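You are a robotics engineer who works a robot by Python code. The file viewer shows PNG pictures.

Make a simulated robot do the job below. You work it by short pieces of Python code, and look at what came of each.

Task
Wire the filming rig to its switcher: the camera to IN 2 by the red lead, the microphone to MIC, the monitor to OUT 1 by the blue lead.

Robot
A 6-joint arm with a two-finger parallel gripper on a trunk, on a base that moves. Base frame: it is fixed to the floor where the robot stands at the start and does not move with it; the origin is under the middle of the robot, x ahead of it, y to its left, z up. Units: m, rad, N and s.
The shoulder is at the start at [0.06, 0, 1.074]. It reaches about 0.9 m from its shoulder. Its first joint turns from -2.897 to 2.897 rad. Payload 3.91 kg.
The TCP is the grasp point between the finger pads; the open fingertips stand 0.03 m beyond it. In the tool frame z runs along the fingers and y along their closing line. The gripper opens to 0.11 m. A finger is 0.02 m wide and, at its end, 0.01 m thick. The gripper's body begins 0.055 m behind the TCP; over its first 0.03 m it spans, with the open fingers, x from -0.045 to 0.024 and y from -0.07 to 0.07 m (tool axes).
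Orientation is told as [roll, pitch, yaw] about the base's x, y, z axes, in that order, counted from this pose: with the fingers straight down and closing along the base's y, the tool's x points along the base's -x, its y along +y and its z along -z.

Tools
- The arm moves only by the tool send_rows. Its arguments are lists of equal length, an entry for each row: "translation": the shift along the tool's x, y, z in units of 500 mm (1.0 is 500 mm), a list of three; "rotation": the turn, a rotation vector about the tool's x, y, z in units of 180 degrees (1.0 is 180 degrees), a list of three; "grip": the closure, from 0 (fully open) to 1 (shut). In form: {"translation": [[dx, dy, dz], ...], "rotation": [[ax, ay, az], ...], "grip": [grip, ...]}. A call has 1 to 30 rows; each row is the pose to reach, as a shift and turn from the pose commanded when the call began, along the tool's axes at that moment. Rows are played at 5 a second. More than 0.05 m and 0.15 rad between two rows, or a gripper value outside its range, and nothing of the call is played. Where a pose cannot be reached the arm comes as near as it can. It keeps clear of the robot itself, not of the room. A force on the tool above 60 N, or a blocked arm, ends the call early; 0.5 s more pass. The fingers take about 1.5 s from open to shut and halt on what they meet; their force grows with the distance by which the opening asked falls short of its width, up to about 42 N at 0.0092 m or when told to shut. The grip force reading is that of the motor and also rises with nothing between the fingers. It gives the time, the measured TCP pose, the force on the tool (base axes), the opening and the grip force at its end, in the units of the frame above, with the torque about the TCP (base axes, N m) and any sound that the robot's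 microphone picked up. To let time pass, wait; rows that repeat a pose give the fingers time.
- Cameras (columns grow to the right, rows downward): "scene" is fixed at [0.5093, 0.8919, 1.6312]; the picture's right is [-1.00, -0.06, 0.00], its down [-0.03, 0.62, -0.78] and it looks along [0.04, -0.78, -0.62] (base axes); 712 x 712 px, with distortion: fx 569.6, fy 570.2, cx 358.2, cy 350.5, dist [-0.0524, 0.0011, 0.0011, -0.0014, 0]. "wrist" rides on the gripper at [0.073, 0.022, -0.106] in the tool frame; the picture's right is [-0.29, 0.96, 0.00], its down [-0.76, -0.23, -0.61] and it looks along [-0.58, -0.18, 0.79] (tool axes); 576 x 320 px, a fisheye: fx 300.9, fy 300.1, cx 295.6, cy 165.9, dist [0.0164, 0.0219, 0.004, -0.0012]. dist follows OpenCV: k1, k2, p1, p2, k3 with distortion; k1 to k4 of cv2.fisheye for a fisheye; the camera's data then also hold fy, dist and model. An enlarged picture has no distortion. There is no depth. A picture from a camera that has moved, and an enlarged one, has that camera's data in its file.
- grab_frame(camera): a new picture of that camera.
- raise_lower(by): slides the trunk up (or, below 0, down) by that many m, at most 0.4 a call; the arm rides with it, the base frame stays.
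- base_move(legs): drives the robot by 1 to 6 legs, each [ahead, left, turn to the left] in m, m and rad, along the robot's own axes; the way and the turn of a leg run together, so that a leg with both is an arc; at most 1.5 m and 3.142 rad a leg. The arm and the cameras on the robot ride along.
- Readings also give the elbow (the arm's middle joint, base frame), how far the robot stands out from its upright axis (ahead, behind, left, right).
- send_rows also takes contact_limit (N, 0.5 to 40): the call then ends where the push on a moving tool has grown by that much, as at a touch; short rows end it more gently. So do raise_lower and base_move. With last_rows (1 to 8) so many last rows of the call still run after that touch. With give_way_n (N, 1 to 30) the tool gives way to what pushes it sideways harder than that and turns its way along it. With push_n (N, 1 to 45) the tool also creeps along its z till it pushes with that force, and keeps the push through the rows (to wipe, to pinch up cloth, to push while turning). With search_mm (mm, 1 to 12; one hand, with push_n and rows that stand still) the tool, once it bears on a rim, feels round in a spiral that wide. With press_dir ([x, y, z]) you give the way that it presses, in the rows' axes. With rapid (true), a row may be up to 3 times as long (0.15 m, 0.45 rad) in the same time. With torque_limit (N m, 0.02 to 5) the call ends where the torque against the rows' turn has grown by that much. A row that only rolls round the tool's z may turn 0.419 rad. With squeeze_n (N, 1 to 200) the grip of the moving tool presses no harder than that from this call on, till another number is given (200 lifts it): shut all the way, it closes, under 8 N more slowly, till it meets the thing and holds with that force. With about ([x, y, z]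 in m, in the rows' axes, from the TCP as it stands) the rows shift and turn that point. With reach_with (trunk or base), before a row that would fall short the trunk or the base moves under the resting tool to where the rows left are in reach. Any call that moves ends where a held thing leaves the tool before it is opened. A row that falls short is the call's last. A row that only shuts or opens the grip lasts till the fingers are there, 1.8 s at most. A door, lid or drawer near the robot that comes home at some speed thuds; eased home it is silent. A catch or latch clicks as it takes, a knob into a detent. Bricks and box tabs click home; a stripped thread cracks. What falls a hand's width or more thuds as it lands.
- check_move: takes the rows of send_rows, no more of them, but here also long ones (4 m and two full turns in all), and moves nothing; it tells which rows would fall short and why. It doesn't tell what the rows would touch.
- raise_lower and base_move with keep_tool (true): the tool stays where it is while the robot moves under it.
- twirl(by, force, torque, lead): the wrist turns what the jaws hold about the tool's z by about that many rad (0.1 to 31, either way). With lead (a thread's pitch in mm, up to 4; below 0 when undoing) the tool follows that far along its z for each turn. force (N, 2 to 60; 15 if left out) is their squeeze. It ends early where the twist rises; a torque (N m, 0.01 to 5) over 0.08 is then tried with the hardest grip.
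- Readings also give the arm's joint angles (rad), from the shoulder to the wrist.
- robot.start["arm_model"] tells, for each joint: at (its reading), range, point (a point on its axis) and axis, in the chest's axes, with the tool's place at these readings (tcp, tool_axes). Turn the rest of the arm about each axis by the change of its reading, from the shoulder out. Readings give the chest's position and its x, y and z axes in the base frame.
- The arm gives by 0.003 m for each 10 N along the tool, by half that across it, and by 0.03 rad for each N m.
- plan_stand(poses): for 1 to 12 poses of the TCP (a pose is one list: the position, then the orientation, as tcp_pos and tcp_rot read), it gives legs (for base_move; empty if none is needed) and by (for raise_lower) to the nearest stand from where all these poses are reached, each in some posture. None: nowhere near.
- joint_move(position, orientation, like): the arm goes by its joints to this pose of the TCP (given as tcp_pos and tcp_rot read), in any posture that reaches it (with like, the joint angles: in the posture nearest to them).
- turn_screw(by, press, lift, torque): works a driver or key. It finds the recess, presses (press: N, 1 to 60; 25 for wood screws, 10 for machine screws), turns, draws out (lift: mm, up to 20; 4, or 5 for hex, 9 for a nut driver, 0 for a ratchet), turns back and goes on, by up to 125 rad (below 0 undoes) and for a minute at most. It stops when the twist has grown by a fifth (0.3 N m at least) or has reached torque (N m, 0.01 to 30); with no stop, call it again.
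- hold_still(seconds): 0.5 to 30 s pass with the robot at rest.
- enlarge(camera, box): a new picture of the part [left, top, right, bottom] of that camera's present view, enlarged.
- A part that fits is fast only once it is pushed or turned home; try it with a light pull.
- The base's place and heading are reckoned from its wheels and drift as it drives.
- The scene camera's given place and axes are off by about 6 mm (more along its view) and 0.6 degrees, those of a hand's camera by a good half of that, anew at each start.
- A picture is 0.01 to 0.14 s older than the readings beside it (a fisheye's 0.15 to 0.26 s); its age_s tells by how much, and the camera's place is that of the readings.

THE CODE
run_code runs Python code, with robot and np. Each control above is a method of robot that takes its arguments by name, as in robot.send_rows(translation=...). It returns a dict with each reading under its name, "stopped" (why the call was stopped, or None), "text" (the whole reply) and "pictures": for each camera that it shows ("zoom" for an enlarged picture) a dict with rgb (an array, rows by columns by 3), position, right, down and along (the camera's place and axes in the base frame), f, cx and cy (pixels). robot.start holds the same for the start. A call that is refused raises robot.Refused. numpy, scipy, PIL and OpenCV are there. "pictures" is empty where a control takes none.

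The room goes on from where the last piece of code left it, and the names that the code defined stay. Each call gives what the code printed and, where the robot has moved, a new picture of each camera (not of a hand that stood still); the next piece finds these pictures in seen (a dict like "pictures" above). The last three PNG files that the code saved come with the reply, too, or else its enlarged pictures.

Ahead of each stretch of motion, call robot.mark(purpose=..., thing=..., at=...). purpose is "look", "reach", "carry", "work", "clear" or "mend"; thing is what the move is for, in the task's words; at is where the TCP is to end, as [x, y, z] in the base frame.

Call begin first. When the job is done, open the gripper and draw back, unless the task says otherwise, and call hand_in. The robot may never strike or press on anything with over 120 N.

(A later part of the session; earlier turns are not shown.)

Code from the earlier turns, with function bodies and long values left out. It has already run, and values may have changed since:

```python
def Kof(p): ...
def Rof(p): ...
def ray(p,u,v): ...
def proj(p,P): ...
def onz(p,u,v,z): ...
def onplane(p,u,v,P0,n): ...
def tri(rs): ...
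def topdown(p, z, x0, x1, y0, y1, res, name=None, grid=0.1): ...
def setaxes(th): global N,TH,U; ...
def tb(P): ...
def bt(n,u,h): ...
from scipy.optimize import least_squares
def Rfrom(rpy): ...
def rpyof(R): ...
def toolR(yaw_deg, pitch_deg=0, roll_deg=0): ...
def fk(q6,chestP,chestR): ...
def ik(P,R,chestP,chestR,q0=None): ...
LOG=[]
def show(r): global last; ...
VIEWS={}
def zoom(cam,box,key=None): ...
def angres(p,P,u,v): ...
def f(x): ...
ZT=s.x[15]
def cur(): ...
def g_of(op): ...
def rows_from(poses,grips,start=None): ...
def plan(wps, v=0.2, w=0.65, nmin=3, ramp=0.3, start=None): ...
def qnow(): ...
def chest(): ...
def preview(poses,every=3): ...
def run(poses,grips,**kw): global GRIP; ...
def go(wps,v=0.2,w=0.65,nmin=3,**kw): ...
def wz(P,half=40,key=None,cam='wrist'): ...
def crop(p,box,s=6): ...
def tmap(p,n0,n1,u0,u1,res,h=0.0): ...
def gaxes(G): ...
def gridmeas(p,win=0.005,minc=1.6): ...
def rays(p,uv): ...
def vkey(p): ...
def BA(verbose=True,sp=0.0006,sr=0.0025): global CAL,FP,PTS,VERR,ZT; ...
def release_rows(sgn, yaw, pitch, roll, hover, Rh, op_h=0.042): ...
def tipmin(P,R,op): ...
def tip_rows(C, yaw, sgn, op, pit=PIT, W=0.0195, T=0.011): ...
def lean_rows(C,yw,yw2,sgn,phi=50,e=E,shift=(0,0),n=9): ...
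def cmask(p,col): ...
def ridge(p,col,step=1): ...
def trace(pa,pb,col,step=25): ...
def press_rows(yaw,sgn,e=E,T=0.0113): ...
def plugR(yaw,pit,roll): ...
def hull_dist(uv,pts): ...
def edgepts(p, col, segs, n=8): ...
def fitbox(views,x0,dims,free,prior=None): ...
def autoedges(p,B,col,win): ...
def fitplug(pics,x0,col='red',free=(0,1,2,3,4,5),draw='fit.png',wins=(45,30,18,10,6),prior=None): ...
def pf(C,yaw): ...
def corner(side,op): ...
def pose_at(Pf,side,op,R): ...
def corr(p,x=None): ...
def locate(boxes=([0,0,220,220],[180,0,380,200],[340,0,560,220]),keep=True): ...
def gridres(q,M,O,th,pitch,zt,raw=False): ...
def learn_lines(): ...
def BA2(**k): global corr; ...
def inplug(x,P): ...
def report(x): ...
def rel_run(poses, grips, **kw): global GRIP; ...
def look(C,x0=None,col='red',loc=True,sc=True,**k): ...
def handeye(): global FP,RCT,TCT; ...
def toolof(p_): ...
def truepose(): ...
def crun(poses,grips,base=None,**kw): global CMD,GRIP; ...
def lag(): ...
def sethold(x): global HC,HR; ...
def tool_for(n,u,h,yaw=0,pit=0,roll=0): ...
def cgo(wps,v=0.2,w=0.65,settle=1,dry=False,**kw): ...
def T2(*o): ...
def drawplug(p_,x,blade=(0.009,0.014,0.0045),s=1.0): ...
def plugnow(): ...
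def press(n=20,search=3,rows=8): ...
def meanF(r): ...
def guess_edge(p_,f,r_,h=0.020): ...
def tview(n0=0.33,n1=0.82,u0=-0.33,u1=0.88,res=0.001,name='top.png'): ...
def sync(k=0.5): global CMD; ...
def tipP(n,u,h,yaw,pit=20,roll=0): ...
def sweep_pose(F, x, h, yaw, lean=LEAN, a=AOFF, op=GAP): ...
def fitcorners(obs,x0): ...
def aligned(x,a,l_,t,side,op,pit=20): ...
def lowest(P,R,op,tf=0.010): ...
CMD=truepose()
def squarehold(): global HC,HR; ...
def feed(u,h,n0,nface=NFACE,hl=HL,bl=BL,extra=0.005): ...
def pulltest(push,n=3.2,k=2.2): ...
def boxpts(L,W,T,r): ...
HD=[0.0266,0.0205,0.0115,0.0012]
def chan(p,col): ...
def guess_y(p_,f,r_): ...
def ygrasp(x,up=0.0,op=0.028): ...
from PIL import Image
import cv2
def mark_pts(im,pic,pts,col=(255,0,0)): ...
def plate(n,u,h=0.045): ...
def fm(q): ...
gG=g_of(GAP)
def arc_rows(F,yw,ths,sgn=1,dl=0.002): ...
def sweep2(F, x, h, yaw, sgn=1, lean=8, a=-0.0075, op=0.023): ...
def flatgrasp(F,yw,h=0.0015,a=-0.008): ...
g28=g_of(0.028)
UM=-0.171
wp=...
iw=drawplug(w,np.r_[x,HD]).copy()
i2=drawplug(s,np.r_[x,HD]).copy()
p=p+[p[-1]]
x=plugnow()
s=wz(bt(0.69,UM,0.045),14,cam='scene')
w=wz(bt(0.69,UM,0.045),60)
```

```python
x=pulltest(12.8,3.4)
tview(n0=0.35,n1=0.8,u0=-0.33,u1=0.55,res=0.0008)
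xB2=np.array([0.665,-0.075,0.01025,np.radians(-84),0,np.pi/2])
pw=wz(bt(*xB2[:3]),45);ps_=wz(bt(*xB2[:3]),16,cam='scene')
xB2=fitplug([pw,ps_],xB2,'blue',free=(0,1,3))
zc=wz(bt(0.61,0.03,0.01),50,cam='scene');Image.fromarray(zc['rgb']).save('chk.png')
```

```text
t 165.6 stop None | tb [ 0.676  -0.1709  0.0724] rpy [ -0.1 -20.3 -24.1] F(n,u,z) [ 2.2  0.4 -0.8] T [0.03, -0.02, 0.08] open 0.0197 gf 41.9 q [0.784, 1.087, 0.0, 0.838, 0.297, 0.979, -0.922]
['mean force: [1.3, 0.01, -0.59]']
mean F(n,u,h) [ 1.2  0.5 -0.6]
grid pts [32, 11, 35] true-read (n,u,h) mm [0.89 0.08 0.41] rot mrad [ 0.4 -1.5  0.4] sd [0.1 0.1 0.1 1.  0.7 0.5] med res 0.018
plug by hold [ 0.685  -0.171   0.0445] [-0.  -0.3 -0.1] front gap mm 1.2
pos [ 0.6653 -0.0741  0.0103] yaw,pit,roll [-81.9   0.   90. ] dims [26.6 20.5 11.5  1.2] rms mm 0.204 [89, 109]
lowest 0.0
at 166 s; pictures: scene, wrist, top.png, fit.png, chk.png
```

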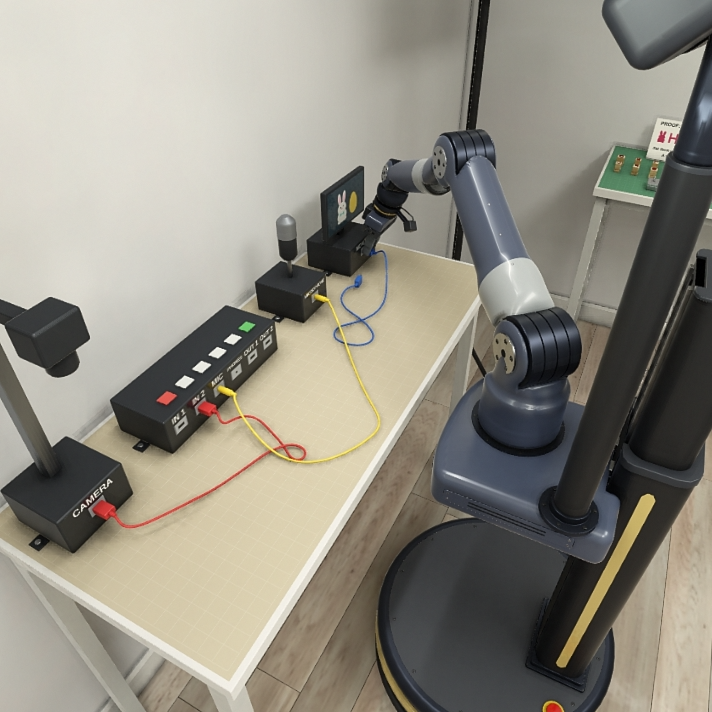

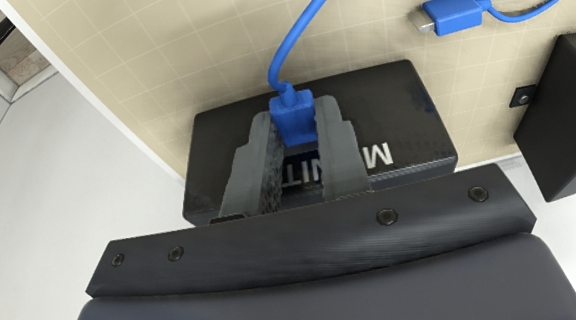

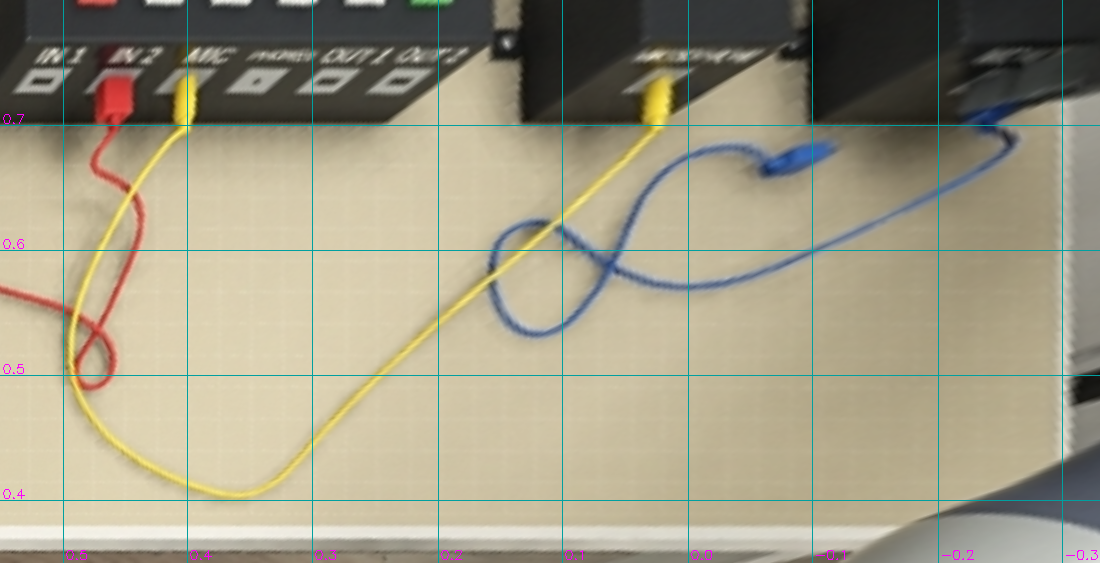

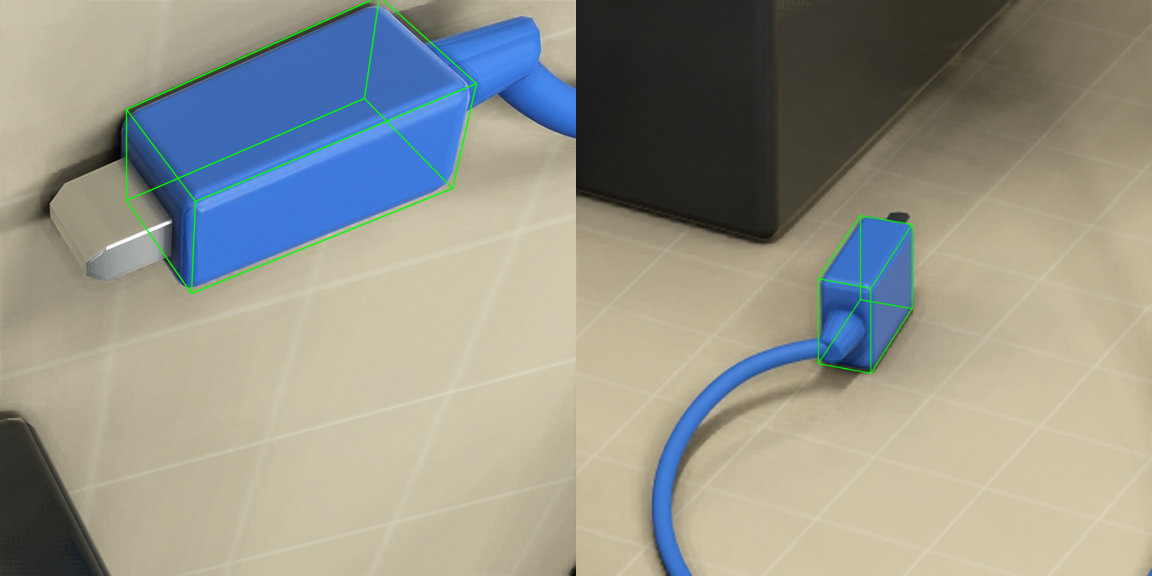

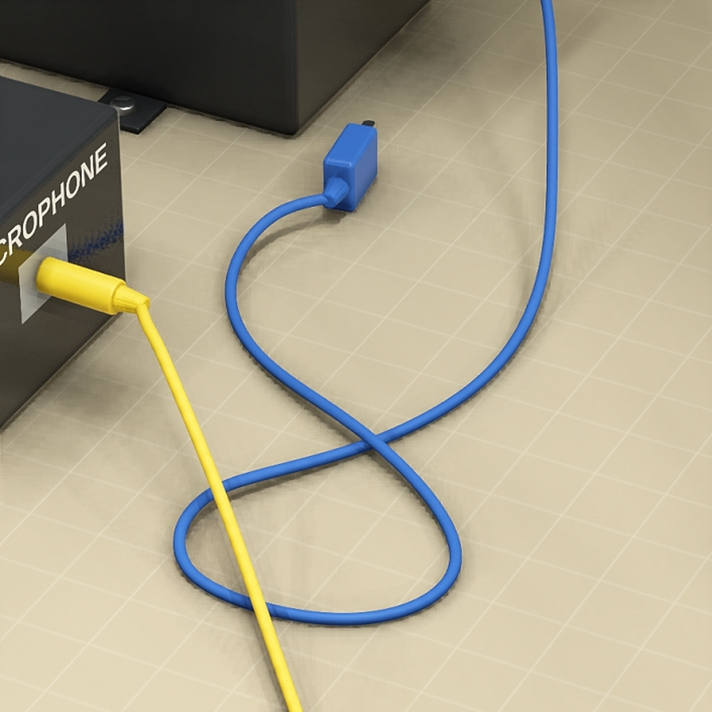

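```python
Pa,Ra=CMD
pp=[(Pa-N*0.0009,Ra),(Pa-N*0.0013,Ra),(Pa-N*0.0013,Ra),(Pa-N*0.0013,Ra)]
r=crun(pp,np.ones(4));meanF(r);locate();x=plugnow()
kw_=zoom('wrist',[410,0,576,60],'kinkW');ks_=wz(bt(0.668,-0.04,0.01),22,cam='scene',key='kinkS')
Image.fromarray(kw_['rgb']).save('a.png');Image.fromarray(ks_['rgb']).save('b.png')
zs=zoom('scene',[255,130,415,290],'clrS');Image.fromarray(zs['rgb']).save('c.png')
for l_ in LOG[:14]: print(str(l_)[:200])
```

```text
t 166.5 stop None | tb [ 0.6758 -0.171   0.0723] rpy [ -0.1 -20.5 -24. ] F(n,u,z) [ 5.8  2.4 -0.8] T [0.01, -0.14, 0.04] open 0.0197 gf 41.8 q [0.785, 1.087, 0.0, 0.841, 0.304, 0.976, -0.929]
['mean force: [5.84, -0.83, -0.31]']
mean F(n,u,h) [ 5.7  1.6 -0.3]
grid pts [33, 9, 36] true-read (n,u,h) mm [ 0.53 -1.11 -0.64] rot mrad [-0.1 -0.2 -1.6] sd [0.1 0.1 0.1 1.  0.6 0.5] med res 0.014
plug by hold [ 0.685  -0.171   0.0444] [ 0.  -0.5 -0.1] front gap mm 1.2
{'stopped': None, 'text': 'clock: 2.2\ntcp_pos: [0.4905, 0.363, 1.1995]\ntcp_rot: [-0.001, -0.001, -0.423]\ncontact_force: [0.0, 0.1, -0.2]\nft_torque: [0.01, 0.02, -0.01]\nopening: 0.1098\ngrasp_forc
{'stopped': None, 'text': "clock: 7.6\ntcp_pos: [0.6054, -0.2835, 0.9773]\ntcp_rot: [-0.005, -0.262, -1.481]\ncontact_force: [0.1, -0.7, -0.6]\nft_torque: [-0.01, 0.04, 0.01]\nopening: 0.032\ngrasp_fo
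{'stopped': None, 'text': "clock: 9.2\ntcp_pos: [0.6125, -0.3124, 0.9256]\ntcp_rot: [0.003, -0.089, -1.48]\ncontact_force: [-0.2, 0.5, 0.1]\nft_torque: [0.04, 0.03, 0.01]\nopening: 0.032\ngrasp_force:
{'stopped': None, 'text': "clock: 11.0\ntcp_pos: [0.6133, -0.3166, 0.9013]\ntcp_rot: [0.002, -0.086, -1.461]\ncontact_force: [0.5, -0.5, -0.3]\nft_torque: [-0.04, -0.01, -0.01]\nopening: 0.0109\ngrasp
{'stopped': None, 'text': "clock: 17.3\ntcp_pos: [0.7934, 0.3086, 0.8985]\ntcp_rot: [0.736, -0.059, -0.482]\ncontact_force: [-0.6, -0.9, -0.2]\nft_torque: [0.0, -0.01, -0.01]\nopening: 0.0109\ngrasp_f
{'stopped': "stopped in row 10: the force on the tool changed by as much as was asked; the commanded pose now lies on the row's line, as far along as the tool got", 'text': "clock: 20.1\ntcp_pos: [0.7
{'stopped': None, 'text': "clock: 23.1\ntcp_pos: [0.7767, 0.3296, 0.924]\ntcp_rot: [0.002, -0.437, -0.42]\ncontact_force: [-0.1, -0.3, -0.2]\nft_torque: [-0.01, -0.04, -0.01]\nopening: 0.0419\ngrasp_f
{'stopped': None, 'text': "clock: 25.4\ntcp_pos: [0.7871, 0.2941, 0.9065]\ntcp_rot: [-0.007, -0.437, -0.391]\ncontact_force: [-0.1, -0.1, 1.0]\nft_torque: [0.04, -0.03, 0.04]\nopening: 0.0419\ngrasp_f
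{'stopped': None, 'text': "clock: 28.0\ntcp_pos: [0.7993, 0.314, 0.9052]\ntcp_rot: [0.005, -0.001, -0.772]\ncontact_force: [-0.4, 0.7, -0.1]\nft_torque: [0.0, -0.02, 0.02]\nopening: 0.0331\ngrasp_forc
{'stopped': None, 'text': "clock: 30.2\ntcp_pos: [0.7951, 0.312, 0.9052]\ntcp_rot: [-0.005, 0.0, -0.849]\ncontact_force: [0.7, -1.8, 2.4]\nmean force: [-0.03, -0.09, 0.25]\nft_torque: [-0.09, -0.04, -
{'stopped': None, 'text': "clock: 32.6\ntcp_pos: [0.7763, 0.2874, 0.893]\ntcp_rot: [0.879, 0.0, -0.509]\ncontact_force: [0.8, -0.8, 2.1]\nft_torque: [0.04, -0.04, 0.0]\nopening: 0.0113\ngrasp_force: 1
{'stopped': None, 'text': "clock: 34.8\ntcp_pos: [0.7719, 0.2795, 0.9]\ntcp_rot: [0.105, -0.004, -0.506]\ncontact_force: [0.3, 0.2, 0.3]\nft_torque: [0.06, 0.0, 0.0]\nopening: 0.0447\ngrasp_force: 0.0
{'stopped': None, 'text': "clock: 35.7\ntcp_pos: [0.7727, 0.2796, 0.9025]\ntcp_rot: [0.106, -0.002, -0.508]\ncontact_force: [-0.5, 0.4, -0.2]\nft_torque: [0.0, -0.03, -0.05]\nopening: 0.0447\ngrasp_fo
{'stopped': None, 'text': "clock: 38.1\ntcp_pos: [0.7627, 0.3035, 0.9064]\ntcp_rot: [-0.008, -0.351, -0.819]\ncontact_force: [1.3, 0.5, 0.1]\nft_torque: [0.01, -0.01, -0.01]\nopening: 0.0123\ngrasp_fo
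at 167 s; pictures: scene, wrist, a.png, b.png, c.png
```

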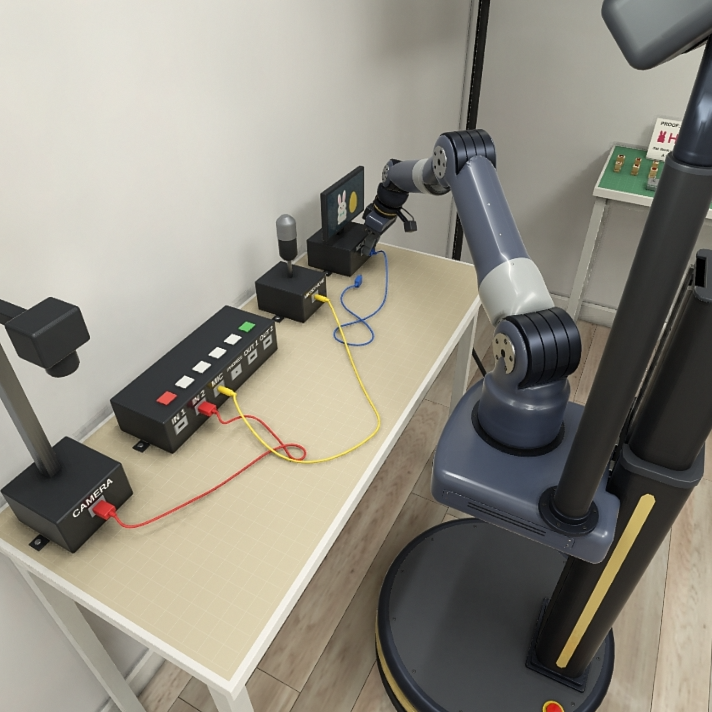

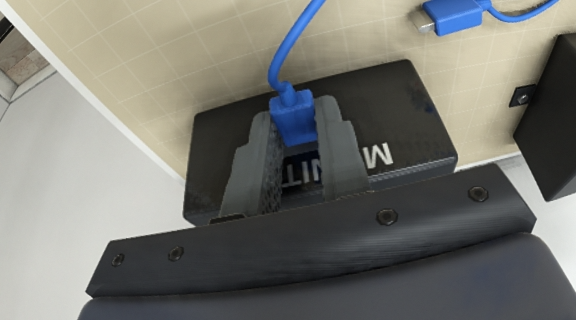

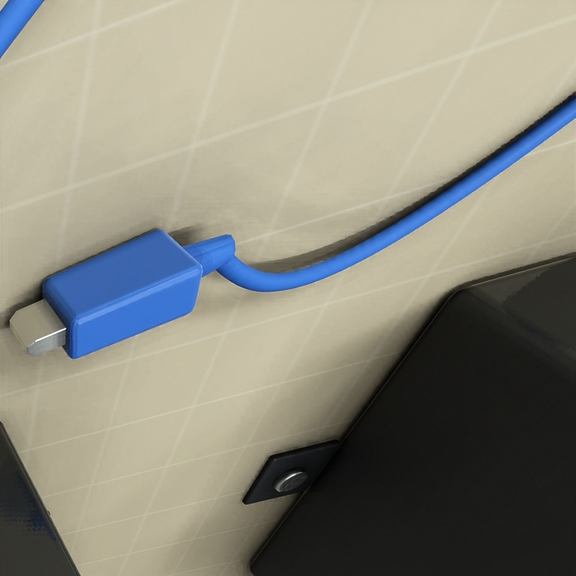

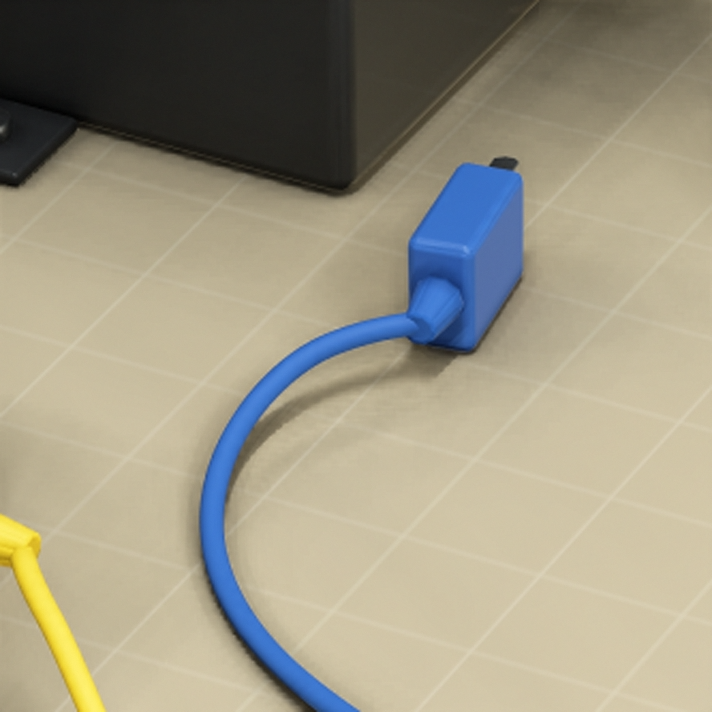

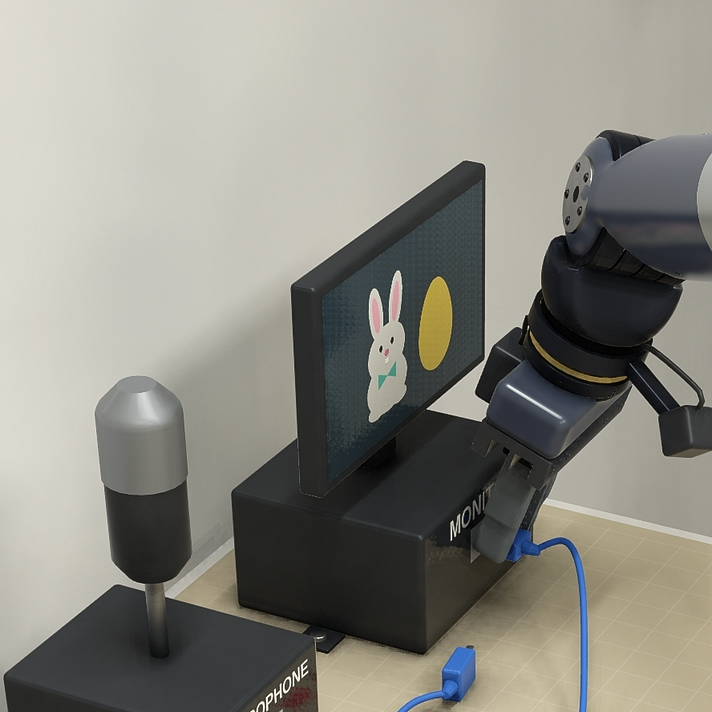

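```python
qs=corr(VIEWS['clrS'])
pxs=np.array([[322,497],[321,290],[486,163],[485,360]])
def fs(q):
    n_,hw,h0,h1=q
    return (proj(qs,np.array([bt(n_,UM+hw,h0),bt(n_,UM+hw,h1),bt(n_,UM-hw,h1),bt(n_,UM-hw,h0)]))-pxs).ravel()
so=least_squares(fs,[0.75,0.09,0.1,0.23],x_scale=0.001);print('screen',so.x,so.fun.round(1))
print('mic foot',tb(onz(qs,160,652,ZT+0.077)))
```

```text
screen [0.7474 0.1006 0.1061 0.2293] [ 3.2 -0.1 -3.9 -1.2  0.5  1.4  0.5 -0. ]
mic foot [0.7679 0.0741 0.077 ]
at 167 s; pictures: none, as the robot has not moved
```

```python
print('mon base front-left foot',tb(onz(qs,421,654,ZT)),'back-left foot',tb(onz(qs,238,607,ZT)))
print('top front-left',tb(onz(qs,421,533,ZT+0.077)),'top back-left',tb(onz(qs,233,492,ZT+0.077)))
print([ (i,list(l_['pictures'].keys())) for i,l_ in enumerate(LOG) if l_['pictures']][-14:])
print([(i,tb(np.array(l_['tcp_pos'])).round(3).tolist()) for i,l_ in enumerate(LOG)][-18:])
zz=zoom('scene',[305,205,385,285],'clrS2');Image.fromarray(zz['rgb']).save('c.png')
```

```text
mon base front-left foot [ 0.7029 -0.0993  0.    ] back-left foot [ 0.8279 -0.0971  0.    ]
top front-left [ 0.705  -0.1051  0.077 ] top back-left [ 0.8273 -0.0988  0.077 ]
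Traceback (most recent call last):
  File "code116", line 3, in <module>
    print([ (i,list(l_['pictures'].keys())) for i,l_ in enumerate(LOG) if l_['pictures']][-14:])
                                                                          ~~^^^^^^^^^^^^
KeyError: 'pictures'
at 167 s; pictures: none, as the robot has not moved
```

```python
def sweep3(F,x,h,yaw,roll=3,pit=22,a=-0.0075,op=0.023):
    return pose_at(F(a,-(0.00575+x),h),-1,op,toolR(yaw,pit,roll))
yw=np.degrees(xB2[3]);FB=pf(xB2[:2],yw)
hov=sweep3(FB,-0.016,0.025,yw)
Pa,Ra=CMD;Pr=Pa+N*0.0022
wp=[(Pr-Ra[:,2]*0.03,Ra,g28),(*tipP(0.64,-0.145,0.085,-22,20),gG),(*tipP(0.64,-0.09,0.068,-68,21,2),gG),(*tipP(0.675,-0.073,0.04,-81,22,3),gG),(*hov,gG)]
p,g=plan(wp,0.15,0.65,start=(Pr,Ra));preview(p,2)
def clear(P,R):
    # gripper body boxes in tool axes, camera, and wrist against screen and microphone
    pts=[[x_,y_,z_] for x_ in(-0.024,0,0.024) for y_ in np.linspace(-0.062,0.062,9) for z_ in(-0.055,-0.085,-0.12)]+[[-0.06,y_,z_] for y_ in(-0.035,0,0.035) for z_ in(-0.07,-0.12)]+[[0.073+i,0.022+j,-0.115+k] for i in(-0.02,0.02) for j in(-0.02,0.02) for k in(-0.02,0.02)]
    Q=np.array([tb(P+R@np.array(q)) for q in pts])
    def dbox(Q,lo,hi): return np.linalg.norm(np.maximum(0,np.maximum(np.array(lo)-Q,Q-np.array(hi))),axis=1).min()
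    W=tb(P-R[:,2]*0.21)[None]
    dm=lambda Q:(np.hypot(np.hypot(Q[:,0]-0.768,Q[:,1]-0.075),np.maximum(0,Q[:,2]-0.225))-0.022).min()
    return np.round(np.array([dbox(Q,(0.747,-0.272,0.106),(0.77,-0.07,0.23)),dm(Q),dbox(Q,(0.70,-0.243,0),(0.83,-0.099,0.077)),dbox(Q,(0.70,0.02,0),(0.83,0.14,0.077)),dbox(W,(0.747,-0.272,0.106),(0.77,-0.07,0.23))-0.066,dm(W)-0.066])*1e3)
print(np.min([clear(*q) for q in p[3:]],axis=0));print(clear(*sweep3(FB,-0.016,0.019,yw)),clear(*flatgrasp(pf((0.649,-0.076),yw),yw)))
```

```text
0 [ 0.675 -0.171  0.075] [ 0.78  1.08  0.84  0.29  0.99 -0.92] err 0.0000 wrist [ 0.6  -0.17  0.27] elbow [0.39 0.04 0.41]
2 [ 0.658 -0.169  0.105] [ 0.8   1.    0.9   0.29  1.   -0.9 ] err 0.0000 wrist [ 0.59 -0.17  0.3 ] elbow [0.37 0.05 0.44]
4 [ 0.635 -0.15   0.112] [ 0.78  0.88  1.1   0.22  0.86 -0.64] err 0.0000 wrist [ 0.57 -0.13  0.3 ] elbow [0.36 0.08 0.47]
6 [ 0.631 -0.132  0.113] [ 0.73  0.83  1.2   0.11  0.77 -0.3 ] err 0.0000 wrist [ 0.57 -0.1   0.31] elbow [0.36 0.09 0.48]
8 [ 0.631 -0.114  0.11 ] [ 0.68  0.8   1.27 -0.02  0.71  0.09] err 0.0000 wrist [ 0.58 -0.07  0.3 ] elbow [0.36 0.11 0.49]
10 [ 0.633 -0.096  0.103] [ 0.62  0.79  1.31 -0.17  0.7   0.48] err 0.0000 wrist [ 0.59 -0.04  0.29] elbow [0.37 0.12 0.49]
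12 [ 0.637 -0.077  0.093] [ 0.56  0.81  1.32 -0.3   0.72  0.88] err 0.0000 wrist [ 0.61 -0.01  0.28] elbow [0.38 0.13 0.49]
14 [ 0.672 -0.062  0.068] [ 0.48  0.91  1.21 -0.4   0.78  1.2 ] err 0.0000 wrist [0.65 0.01 0.26] elbow [0.41 0.14 0.46]
16 [ 0.684 -0.062  0.057] [ 0.47  0.96  1.16 -0.4   0.79  1.22] err 0.0000 wrist [0.66 0.01 0.25] elbow [0.42 0.13 0.45]
[15. 41. 55. 35. 55. 36.]
[15. 41. 51. 29. 54. 35.] [40. 75. 39. 31. 66. 61.]
at 167 s; pictures: none, as the robot has not moved
```

```python
robot.mark(purpose='clear',thing='blue lead, first plug',at=list(map(float,Pr-Ra[:,2]*0.03)))
r=crun([(Pr,Ra),(Pr,Ra)],np.array([1.0,g28]))
robot.mark(purpose='reach',thing='blue lead, second plug',at=list(map(float,hov[0])))
r=cgo(wp,0.15,0.65,settle=2)
xB2=look(bt(*xB2[:3]),xB2,'blue',free=(0,1,3),sc=False);lag()
zs=zoom('scene',[270,165,410,305]);Image.fromarray(zs['rgb']).save('c.png')
```

```text
t 167.7 stop None | tb [ 0.6765 -0.1715  0.0711] rpy [ -0.3 -20.  -23.9] F(n,u,z) [-0.3  0.3  0.3] T [0.01, 0.01, -0.03] open 0.0275 gf 0.0 q [0.782, 1.087, 0.0, 0.836, 0.291, 0.981, -0.918]
t 171.7 stop None | tb [ 0.6859 -0.0617  0.0547] rpy [   3.3  -22.1 -107.3] F(n,u,z) [ 0.1 -0.4  0. ] T [-0.01, -0.01, 0.01] open 0.0233 gf 0.0 q [0.468, 0.96, 0.0, 1.161, -0.407, 0.792, 1.227]
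['mean force: [0.14, 0.18, 0.07]']
grid pts [142, 29, 23] true-read (n,u,h) mm [-1.05  0.16  0.51] rot mrad [-0.3  0.2 -0.6] sd [0.1 0.1 0.1 0.3 0.2 0.3] med res 0.022
pos [ 0.6646 -0.0696  0.0103] yaw,pit,roll [-84.4   0.   90. ] dims [26.6 20.5 11.5  1.2] rms mm 0.524 [54]
lowest 0.0
L rear corner tb [ 0.6981 -0.0606  0.0259] in plug (a,l,t) mm [ -5.6  15.7 -34.2] front corner [ 12.9  23.2 -34.6]
R rear corner tb [ 0.6751 -0.0639  0.0247] in plug (a,l,t) mm [ -4.7  14.5 -11. ] front corner [ 13.8  22.  -11.3]
closing dir in plug [-0.041  0.053 -0.998] tool z in plug [ 0.375 -0.925 -0.064]
true - cmd mm (n,u,h) [ 0.79  1.53 -0.29] deg [-0.19  0.03 -0.11]
at 172 s; pictures: scene, wrist, fit.png, c.png
```

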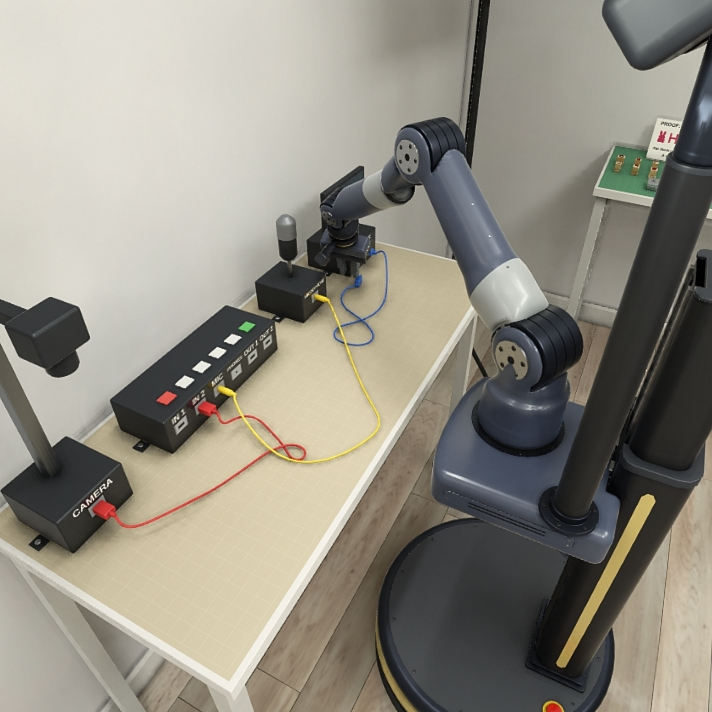

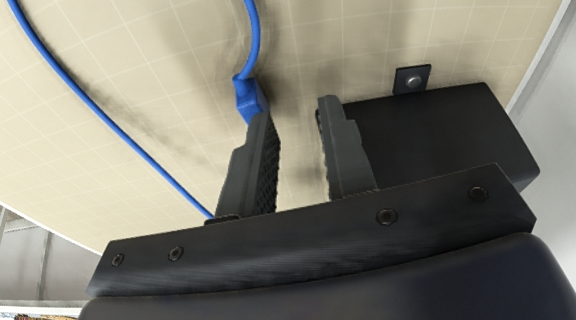

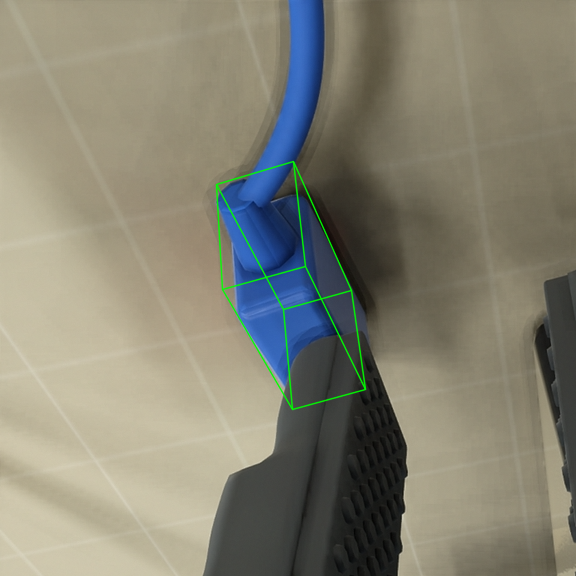

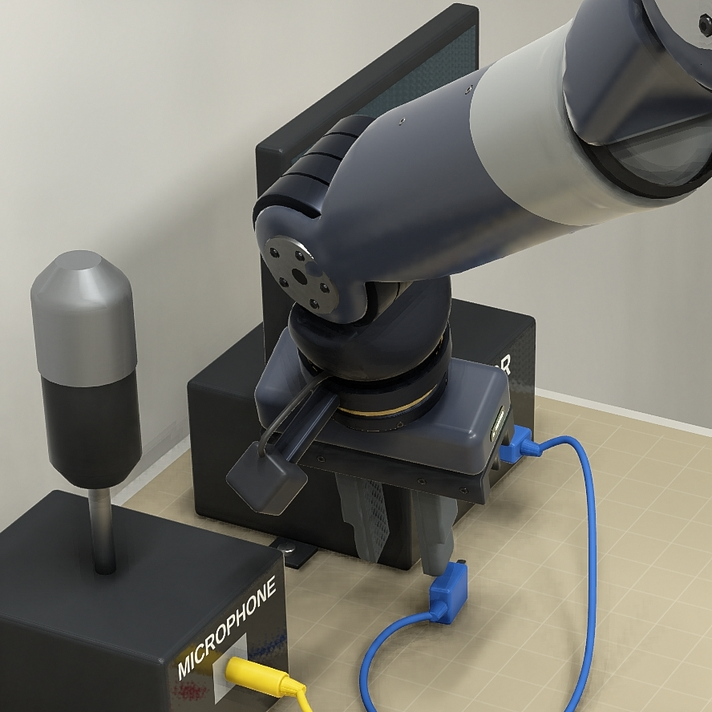

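```python
xB2=np.array([0.6653,-0.0741,0.01025,np.radians(-82),0,np.pi/2])
xB2=look(bt(*xB2[:3]),xB2,'blue',loc=False,free=(0,1,3),wins=(12,8,6))
```

```text
pos [ 0.6651 -0.0744  0.0103] yaw,pit,roll [-82.4   0.   90. ] dims [26.6 20.5 11.5  1.2] rms mm 0.124 [55, 96]
lowest 0.0
L rear corner tb [ 0.6981 -0.0606  0.0259] in plug (a,l,t) mm [ -9.3  15.7 -34.5] front corner [  9.2  23.2 -34.3]
R rear corner tb [ 0.6751 -0.0639  0.0247] in plug (a,l,t) mm [ -9.2  14.5 -11.3] front corner [  9.3  22.  -11. ]
closing dir in plug [-0.006  0.053 -0.999] tool z in plug [ 0.377 -0.925 -0.051]
at 172 s; pictures: fit.png
```

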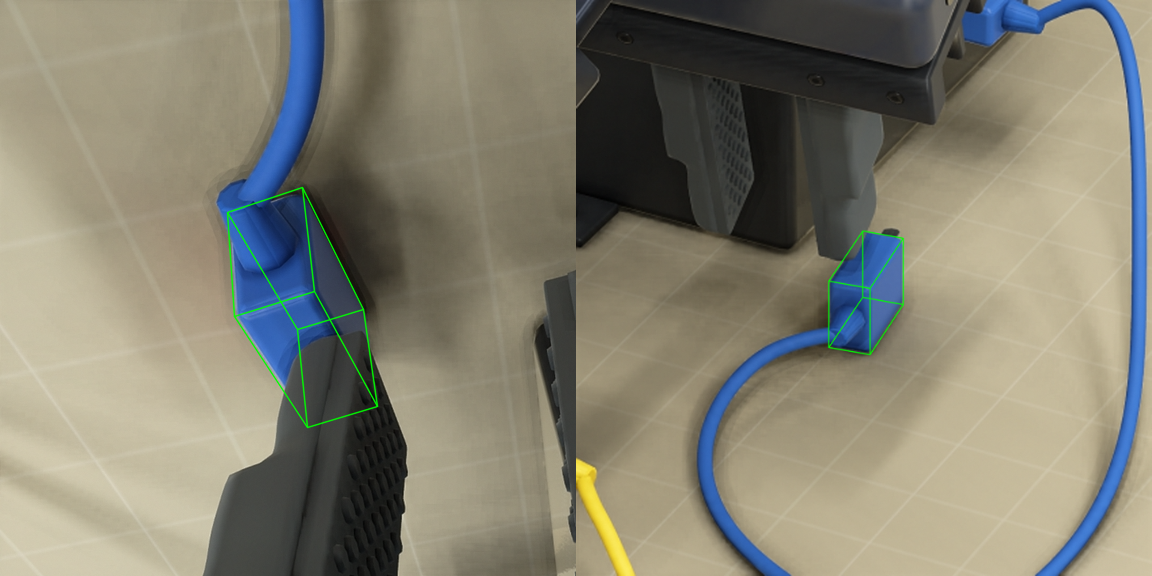

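```python
yw=np.degrees(xB2[3]);FB=pf(xB2[:2],yw)
sync(0.8)
robot.mark(purpose='work',thing='blue lead, second plug: roll it flat',at=list(map(float,sweep3(FB,0.015,0.013,yw)[0])))
r=cgo([sweep3(FB,-0.0157,0.0189,yw)],0.02,0.5,settle=2)
Fz=r['contact_force'][2];print('Fz',Fz)
def arc3(F,yw,ths,dl=0.002):
    out=[]
    for th in ths:
        t=np.radians(119.3-th);ex,eh=0.0235*np.cos(t),0.0235*np.sin(t)
        d=np.interp(th,[0,50,70,86],[dl,dl,0.0012,0.0002])
        out.append(sweep3(F,ex-0.0043,eh+0.00024-d,yw))
    return out
if 2.5<Fz<9:
    pp=arc3(FB,yw,[2,6,12,19,27,36,45,54,63,71,78,83,86,86])
    r=crun(pp,np.full(len(pp),gG))
    xF=xB2.copy();xF[:3]=tb(FB(-0.001,-0.00575-0.0105,0.006));xF[5]=np.radians(178);xF[3]-=0.08
    xF=look(bt(*xF[:3]),xF,'blue',free=(0,1,2,3,5),wins=(25,18,10,6));lag()
else:
    look(bt(*xB2[:3]),xB2,'blue',free=(0,1,3),wins=(12,8,6));lag()
```

```text
true - cmd mm (n,u,h) [ 0.79  1.53 -0.29] deg [-0.19  0.03 -0.11]
t 173.0 stop None | tb [ 0.6835 -0.063   0.0516] rpy [   3.2  -22.1 -107.3] F(n,u,z) [0.2 2.  3.7] T [0.03, 0.08, -0.02] open 0.023 gf 0.0 q [0.469, 0.967, 0.0, 1.161, -0.408, 0.787, 1.227]
['mean force: [0.59, 1.07, 4.38]']
Fz 3.7
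t 176.0 stop None | tb [ 0.651  -0.0678  0.0446] rpy [   3.3  -22.1 -107.3] F(n,u,z) [ 0.4 -0.8  0.3] T [0.0, -0.04, -0.01] open 0.0234 gf 0.0 q [0.504, 0.925, 0.0, 1.278, -0.431, 0.707, 1.234]
grid pts [114, 15, 26] true-read (n,u,h) mm [ 0.51 -0.49  0.55] rot mrad [-0.5  2.5 -1.1] sd [0.1 0.1 0.  0.4 0.2 0.3] med res 0.026
pos [ 0.6511 -0.0781  0.0062] yaw,pit,roll [-83.4   0.  176.9] dims [26.6 20.5 11.5  1.2] rms mm 0.164 [49, 73]
lowest -0.0
L rear corner tb [ 0.6662 -0.0675  0.0146] in plug (a,l,t) mm [ -8.7 -15.8  -9.3] front corner [  9.8 -15.4 -16.8]
R rear corner tb [ 0.6431 -0.0708  0.0134] in plug (a,l,t) mm [-8.1  7.5 -6.8] front corner [ 10.4   7.8 -14.3]
closing dir in plug [-0.025 -0.994 -0.107] tool z in plug [ 0.376 -0.109  0.92 ]
true - cmd mm (n,u,h) [ 0.02 -0.8   0.45] deg [-0.18  0.01  0.38]
at 176 s; pictures: scene, wrist, fit.png
```

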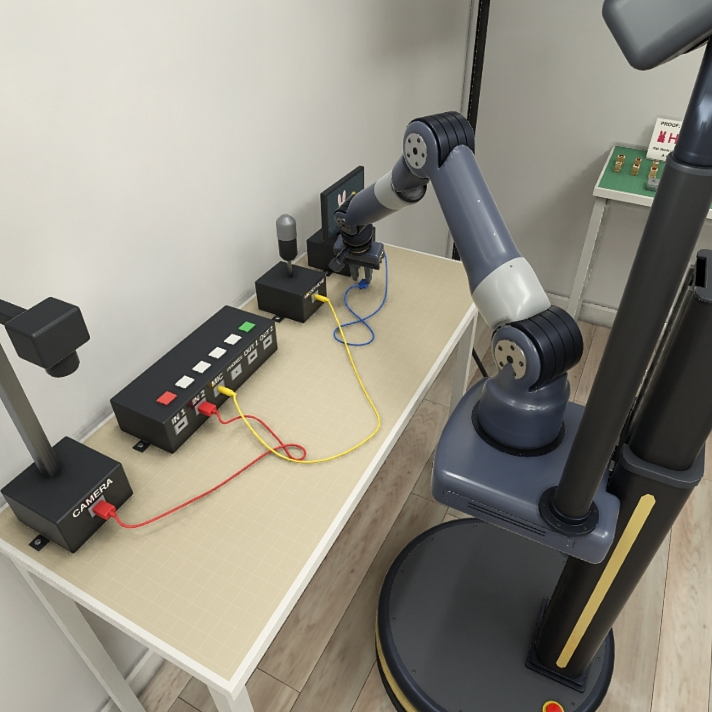

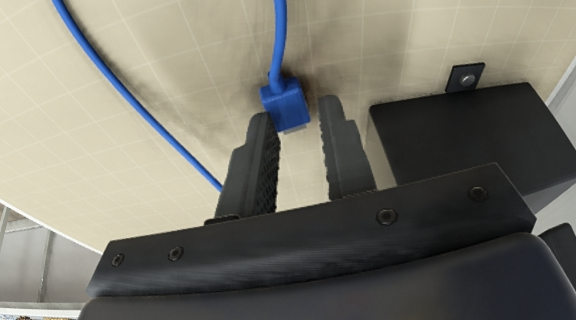

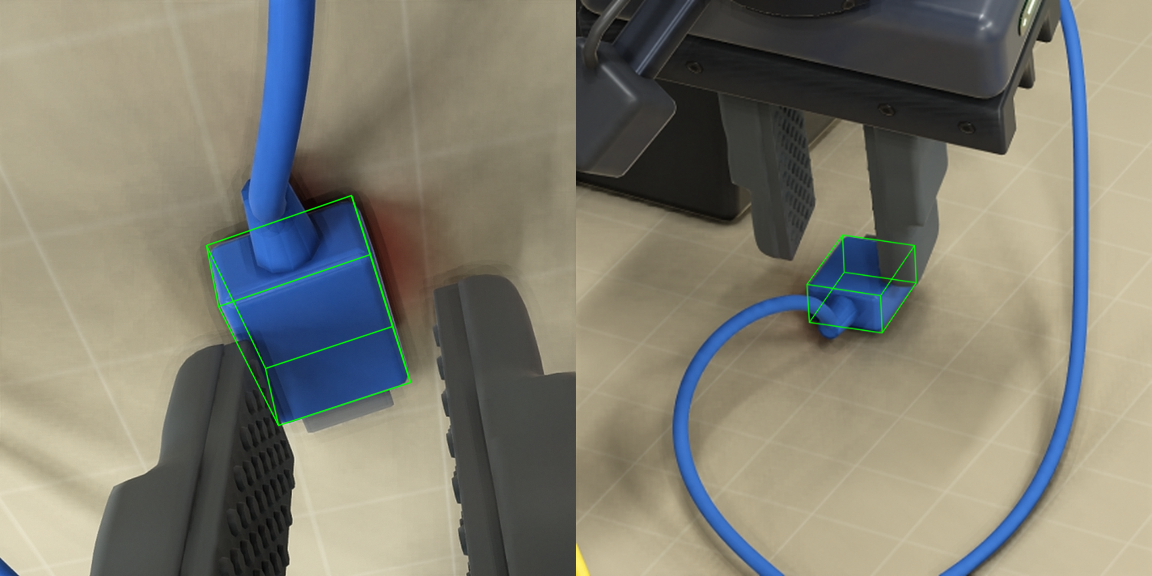

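```python
Pt,Rt=truepose();cR=Pt+Rt@corner(-1,last['opening'])
w=wz(cR,24);s=wz(bt(*xF[:3]),8,cam='scene')
xq=np.r_[xF[:6],HD]
Image.fromarray(np.hstack([cv2.resize(w['rgb'],(712,712)),s['rgb']])).save('raw.png')
w2_=wz(bt(*xF[:3]),45)
for fr in [(0,1,2,3,5),(0,1,2,3,4,5)]:
    xx=fitplug([w2_,s],xF,'blue',free=fr,wins=(10,6));report(xx)
```

```text
pos [ 0.6511 -0.0783  0.0059] yaw,pit,roll [-83.2   0.  178.2] dims [26.6 20.5 11.5  1.2] rms mm 0.141 [43, 73]
lowest -0.0001
L rear corner tb [ 0.6662 -0.0675  0.0146] in plug (a,l,t) mm [ -8.9 -16.   -9.2] front corner [  9.6 -15.8 -16.7]
R rear corner tb [ 0.6431 -0.0708  0.0134] in plug (a,l,t) mm [-8.4  7.3 -7.2] front corner [ 10.1   7.6 -14.8]
closing dir in plug [-0.02  -0.996 -0.084] tool z in plug [ 0.376 -0.085  0.923]
pos [ 0.6511 -0.0784  0.006 ] yaw,pit,roll [-83.3  -2.  176. ] dims [26.6 20.5 11.5  1.2] rms mm 0.139 [45, 71]
lowest -0.0008
L rear corner tb [ 0.6662 -0.0675  0.0146] in plug (a,l,t) mm [ -8.7 -15.7 -10. ] front corner [ 10.1 -15.2 -16.9]
R rear corner tb [ 0.6431 -0.0708  0.0134] in plug (a,l,t) mm [-8.2  7.5 -7.1] front corner [ 10.6   8.  -14. ]
closing dir in plug [-0.021 -0.992 -0.123] tool z in plug [ 0.343 -0.123  0.931]
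at 176 s; pictures: raw.png, fit.png
```

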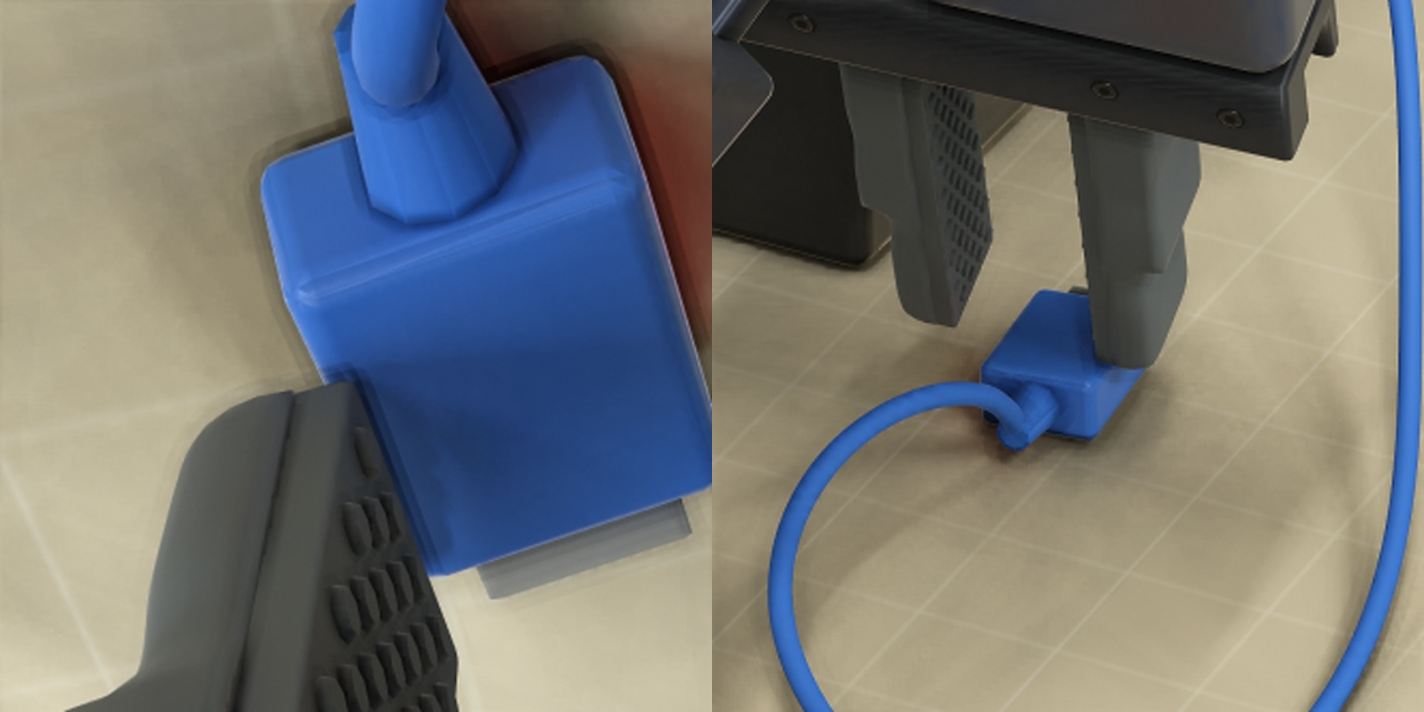

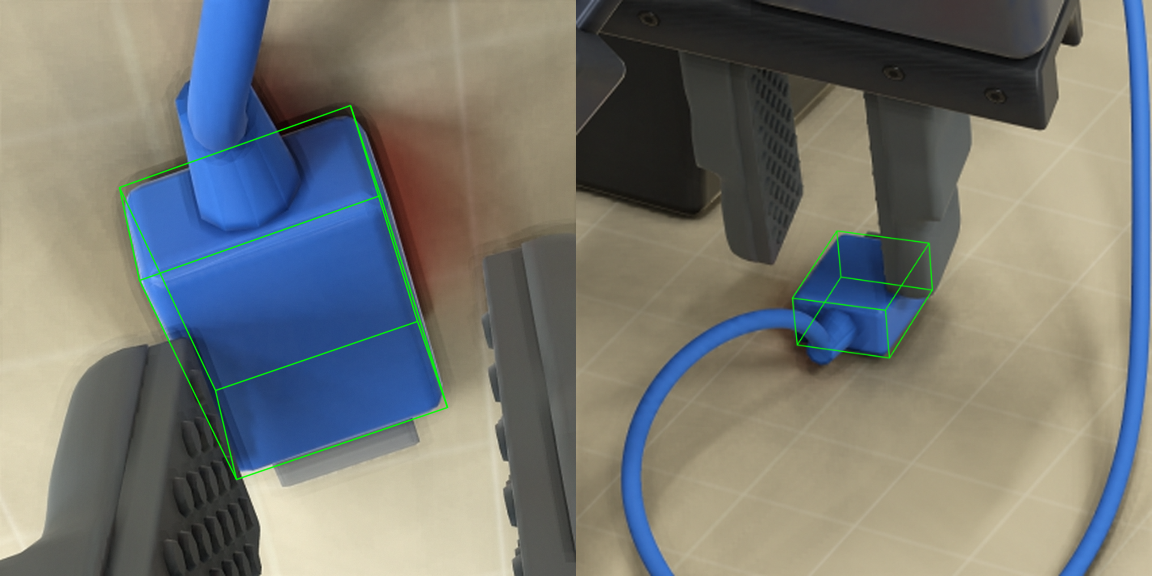

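```python
xF=np.r_[0.6511,-0.0783,0.00575,np.radians(-83.3),0,0,HD];yw=-83.3;FB=pf(xF[:2],yw)
sync(0.7)
rows=[(-7.2,12.9,-2,22),(-7.2,12.5,-7,22),(-9.2,12.4,-8,22),(-14.0,12.3,-8,22),(-14.4,11.0,-7,21.5),(-13.7,7.5,-4,21),(-13.2,3.5,-1,20.3),(-13.0,1.5,0,20),(-13.0,1.4,0,20)]
pp=[pose_at(FB(-0.008,l_/1e3,h_/1e3),-1,0.0232,toolR(yw,pi_,ro_)) for l_,h_,ro_,pi_ in rows]
print(np.min([clear(*q) for q in pp],axis=0))
robot.mark(purpose='reach',thing='blue lead, second plug',at=list(map(float,pp[-1][0])))
r=crun(pp+[pp[-1]],np.r_[np.full(len(pp),gG),1.0],squeeze_n=200)
x0_=xF.copy();x0_[:2]=tb(FB(0,-0.0014,0))[:2]
x=look(bt(*x0_[:3]),x0_,'blue',free=(0,1,3),wins=(18,10,6));lag()
```

```text
true - cmd mm (n,u,h) [ 0.02 -0.8   0.45] deg [-0.18  0.01  0.38]
[25. 52. 35. 15. 45. 24.]
t 178.7 stop None | tb [ 0.6479 -0.0699  0.0321] rpy [  -0.1  -20.2 -107.8] F(n,u,z) [ 1.1 -0.2 -0.3] T [0.0, -0.01, -0.01] open 0.0197 gf 41.9 q [0.508, 0.965, 0.0, 1.229, -0.412, 0.78, 1.222]
grid pts [106, 11, 19] true-read (n,u,h) mm [-0.23  0.4  -0.41] rot mrad [-0.3 -0.1  0.4] sd [0.1 0.1 0.1 0.5 0.3 0.4] med res 0.029
pos [ 0.6503 -0.0855  0.0057] yaw,pit,roll [-83.1   0.    0. ] dims [26.6 20.5 11.5  1.2] rms mm 0.266 [44, 31]
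lowest 0.0
L rear corner tb [ 0.6585 -0.0688  0.0007] in plug (a,l,t) mm [-15.5  10.2  -5.1] front corner [ 3.3 10.   1.8]
R rear corner tb [ 0.639  -0.071   0.0007] in plug (a,l,t) mm [-15.7  -9.5  -5.1] front corner [ 3.1 -9.7  1.9]
closing dir in plug [ 0.01   1.    -0.001] tool z in plug [ 0.345 -0.004 -0.938]
true - cmd mm (n,u,h) [ 0.01  0.71 -0.72] deg [-0.18  0.12 -0.31]
at 179 s; pictures: scene, wrist, fit.png
```

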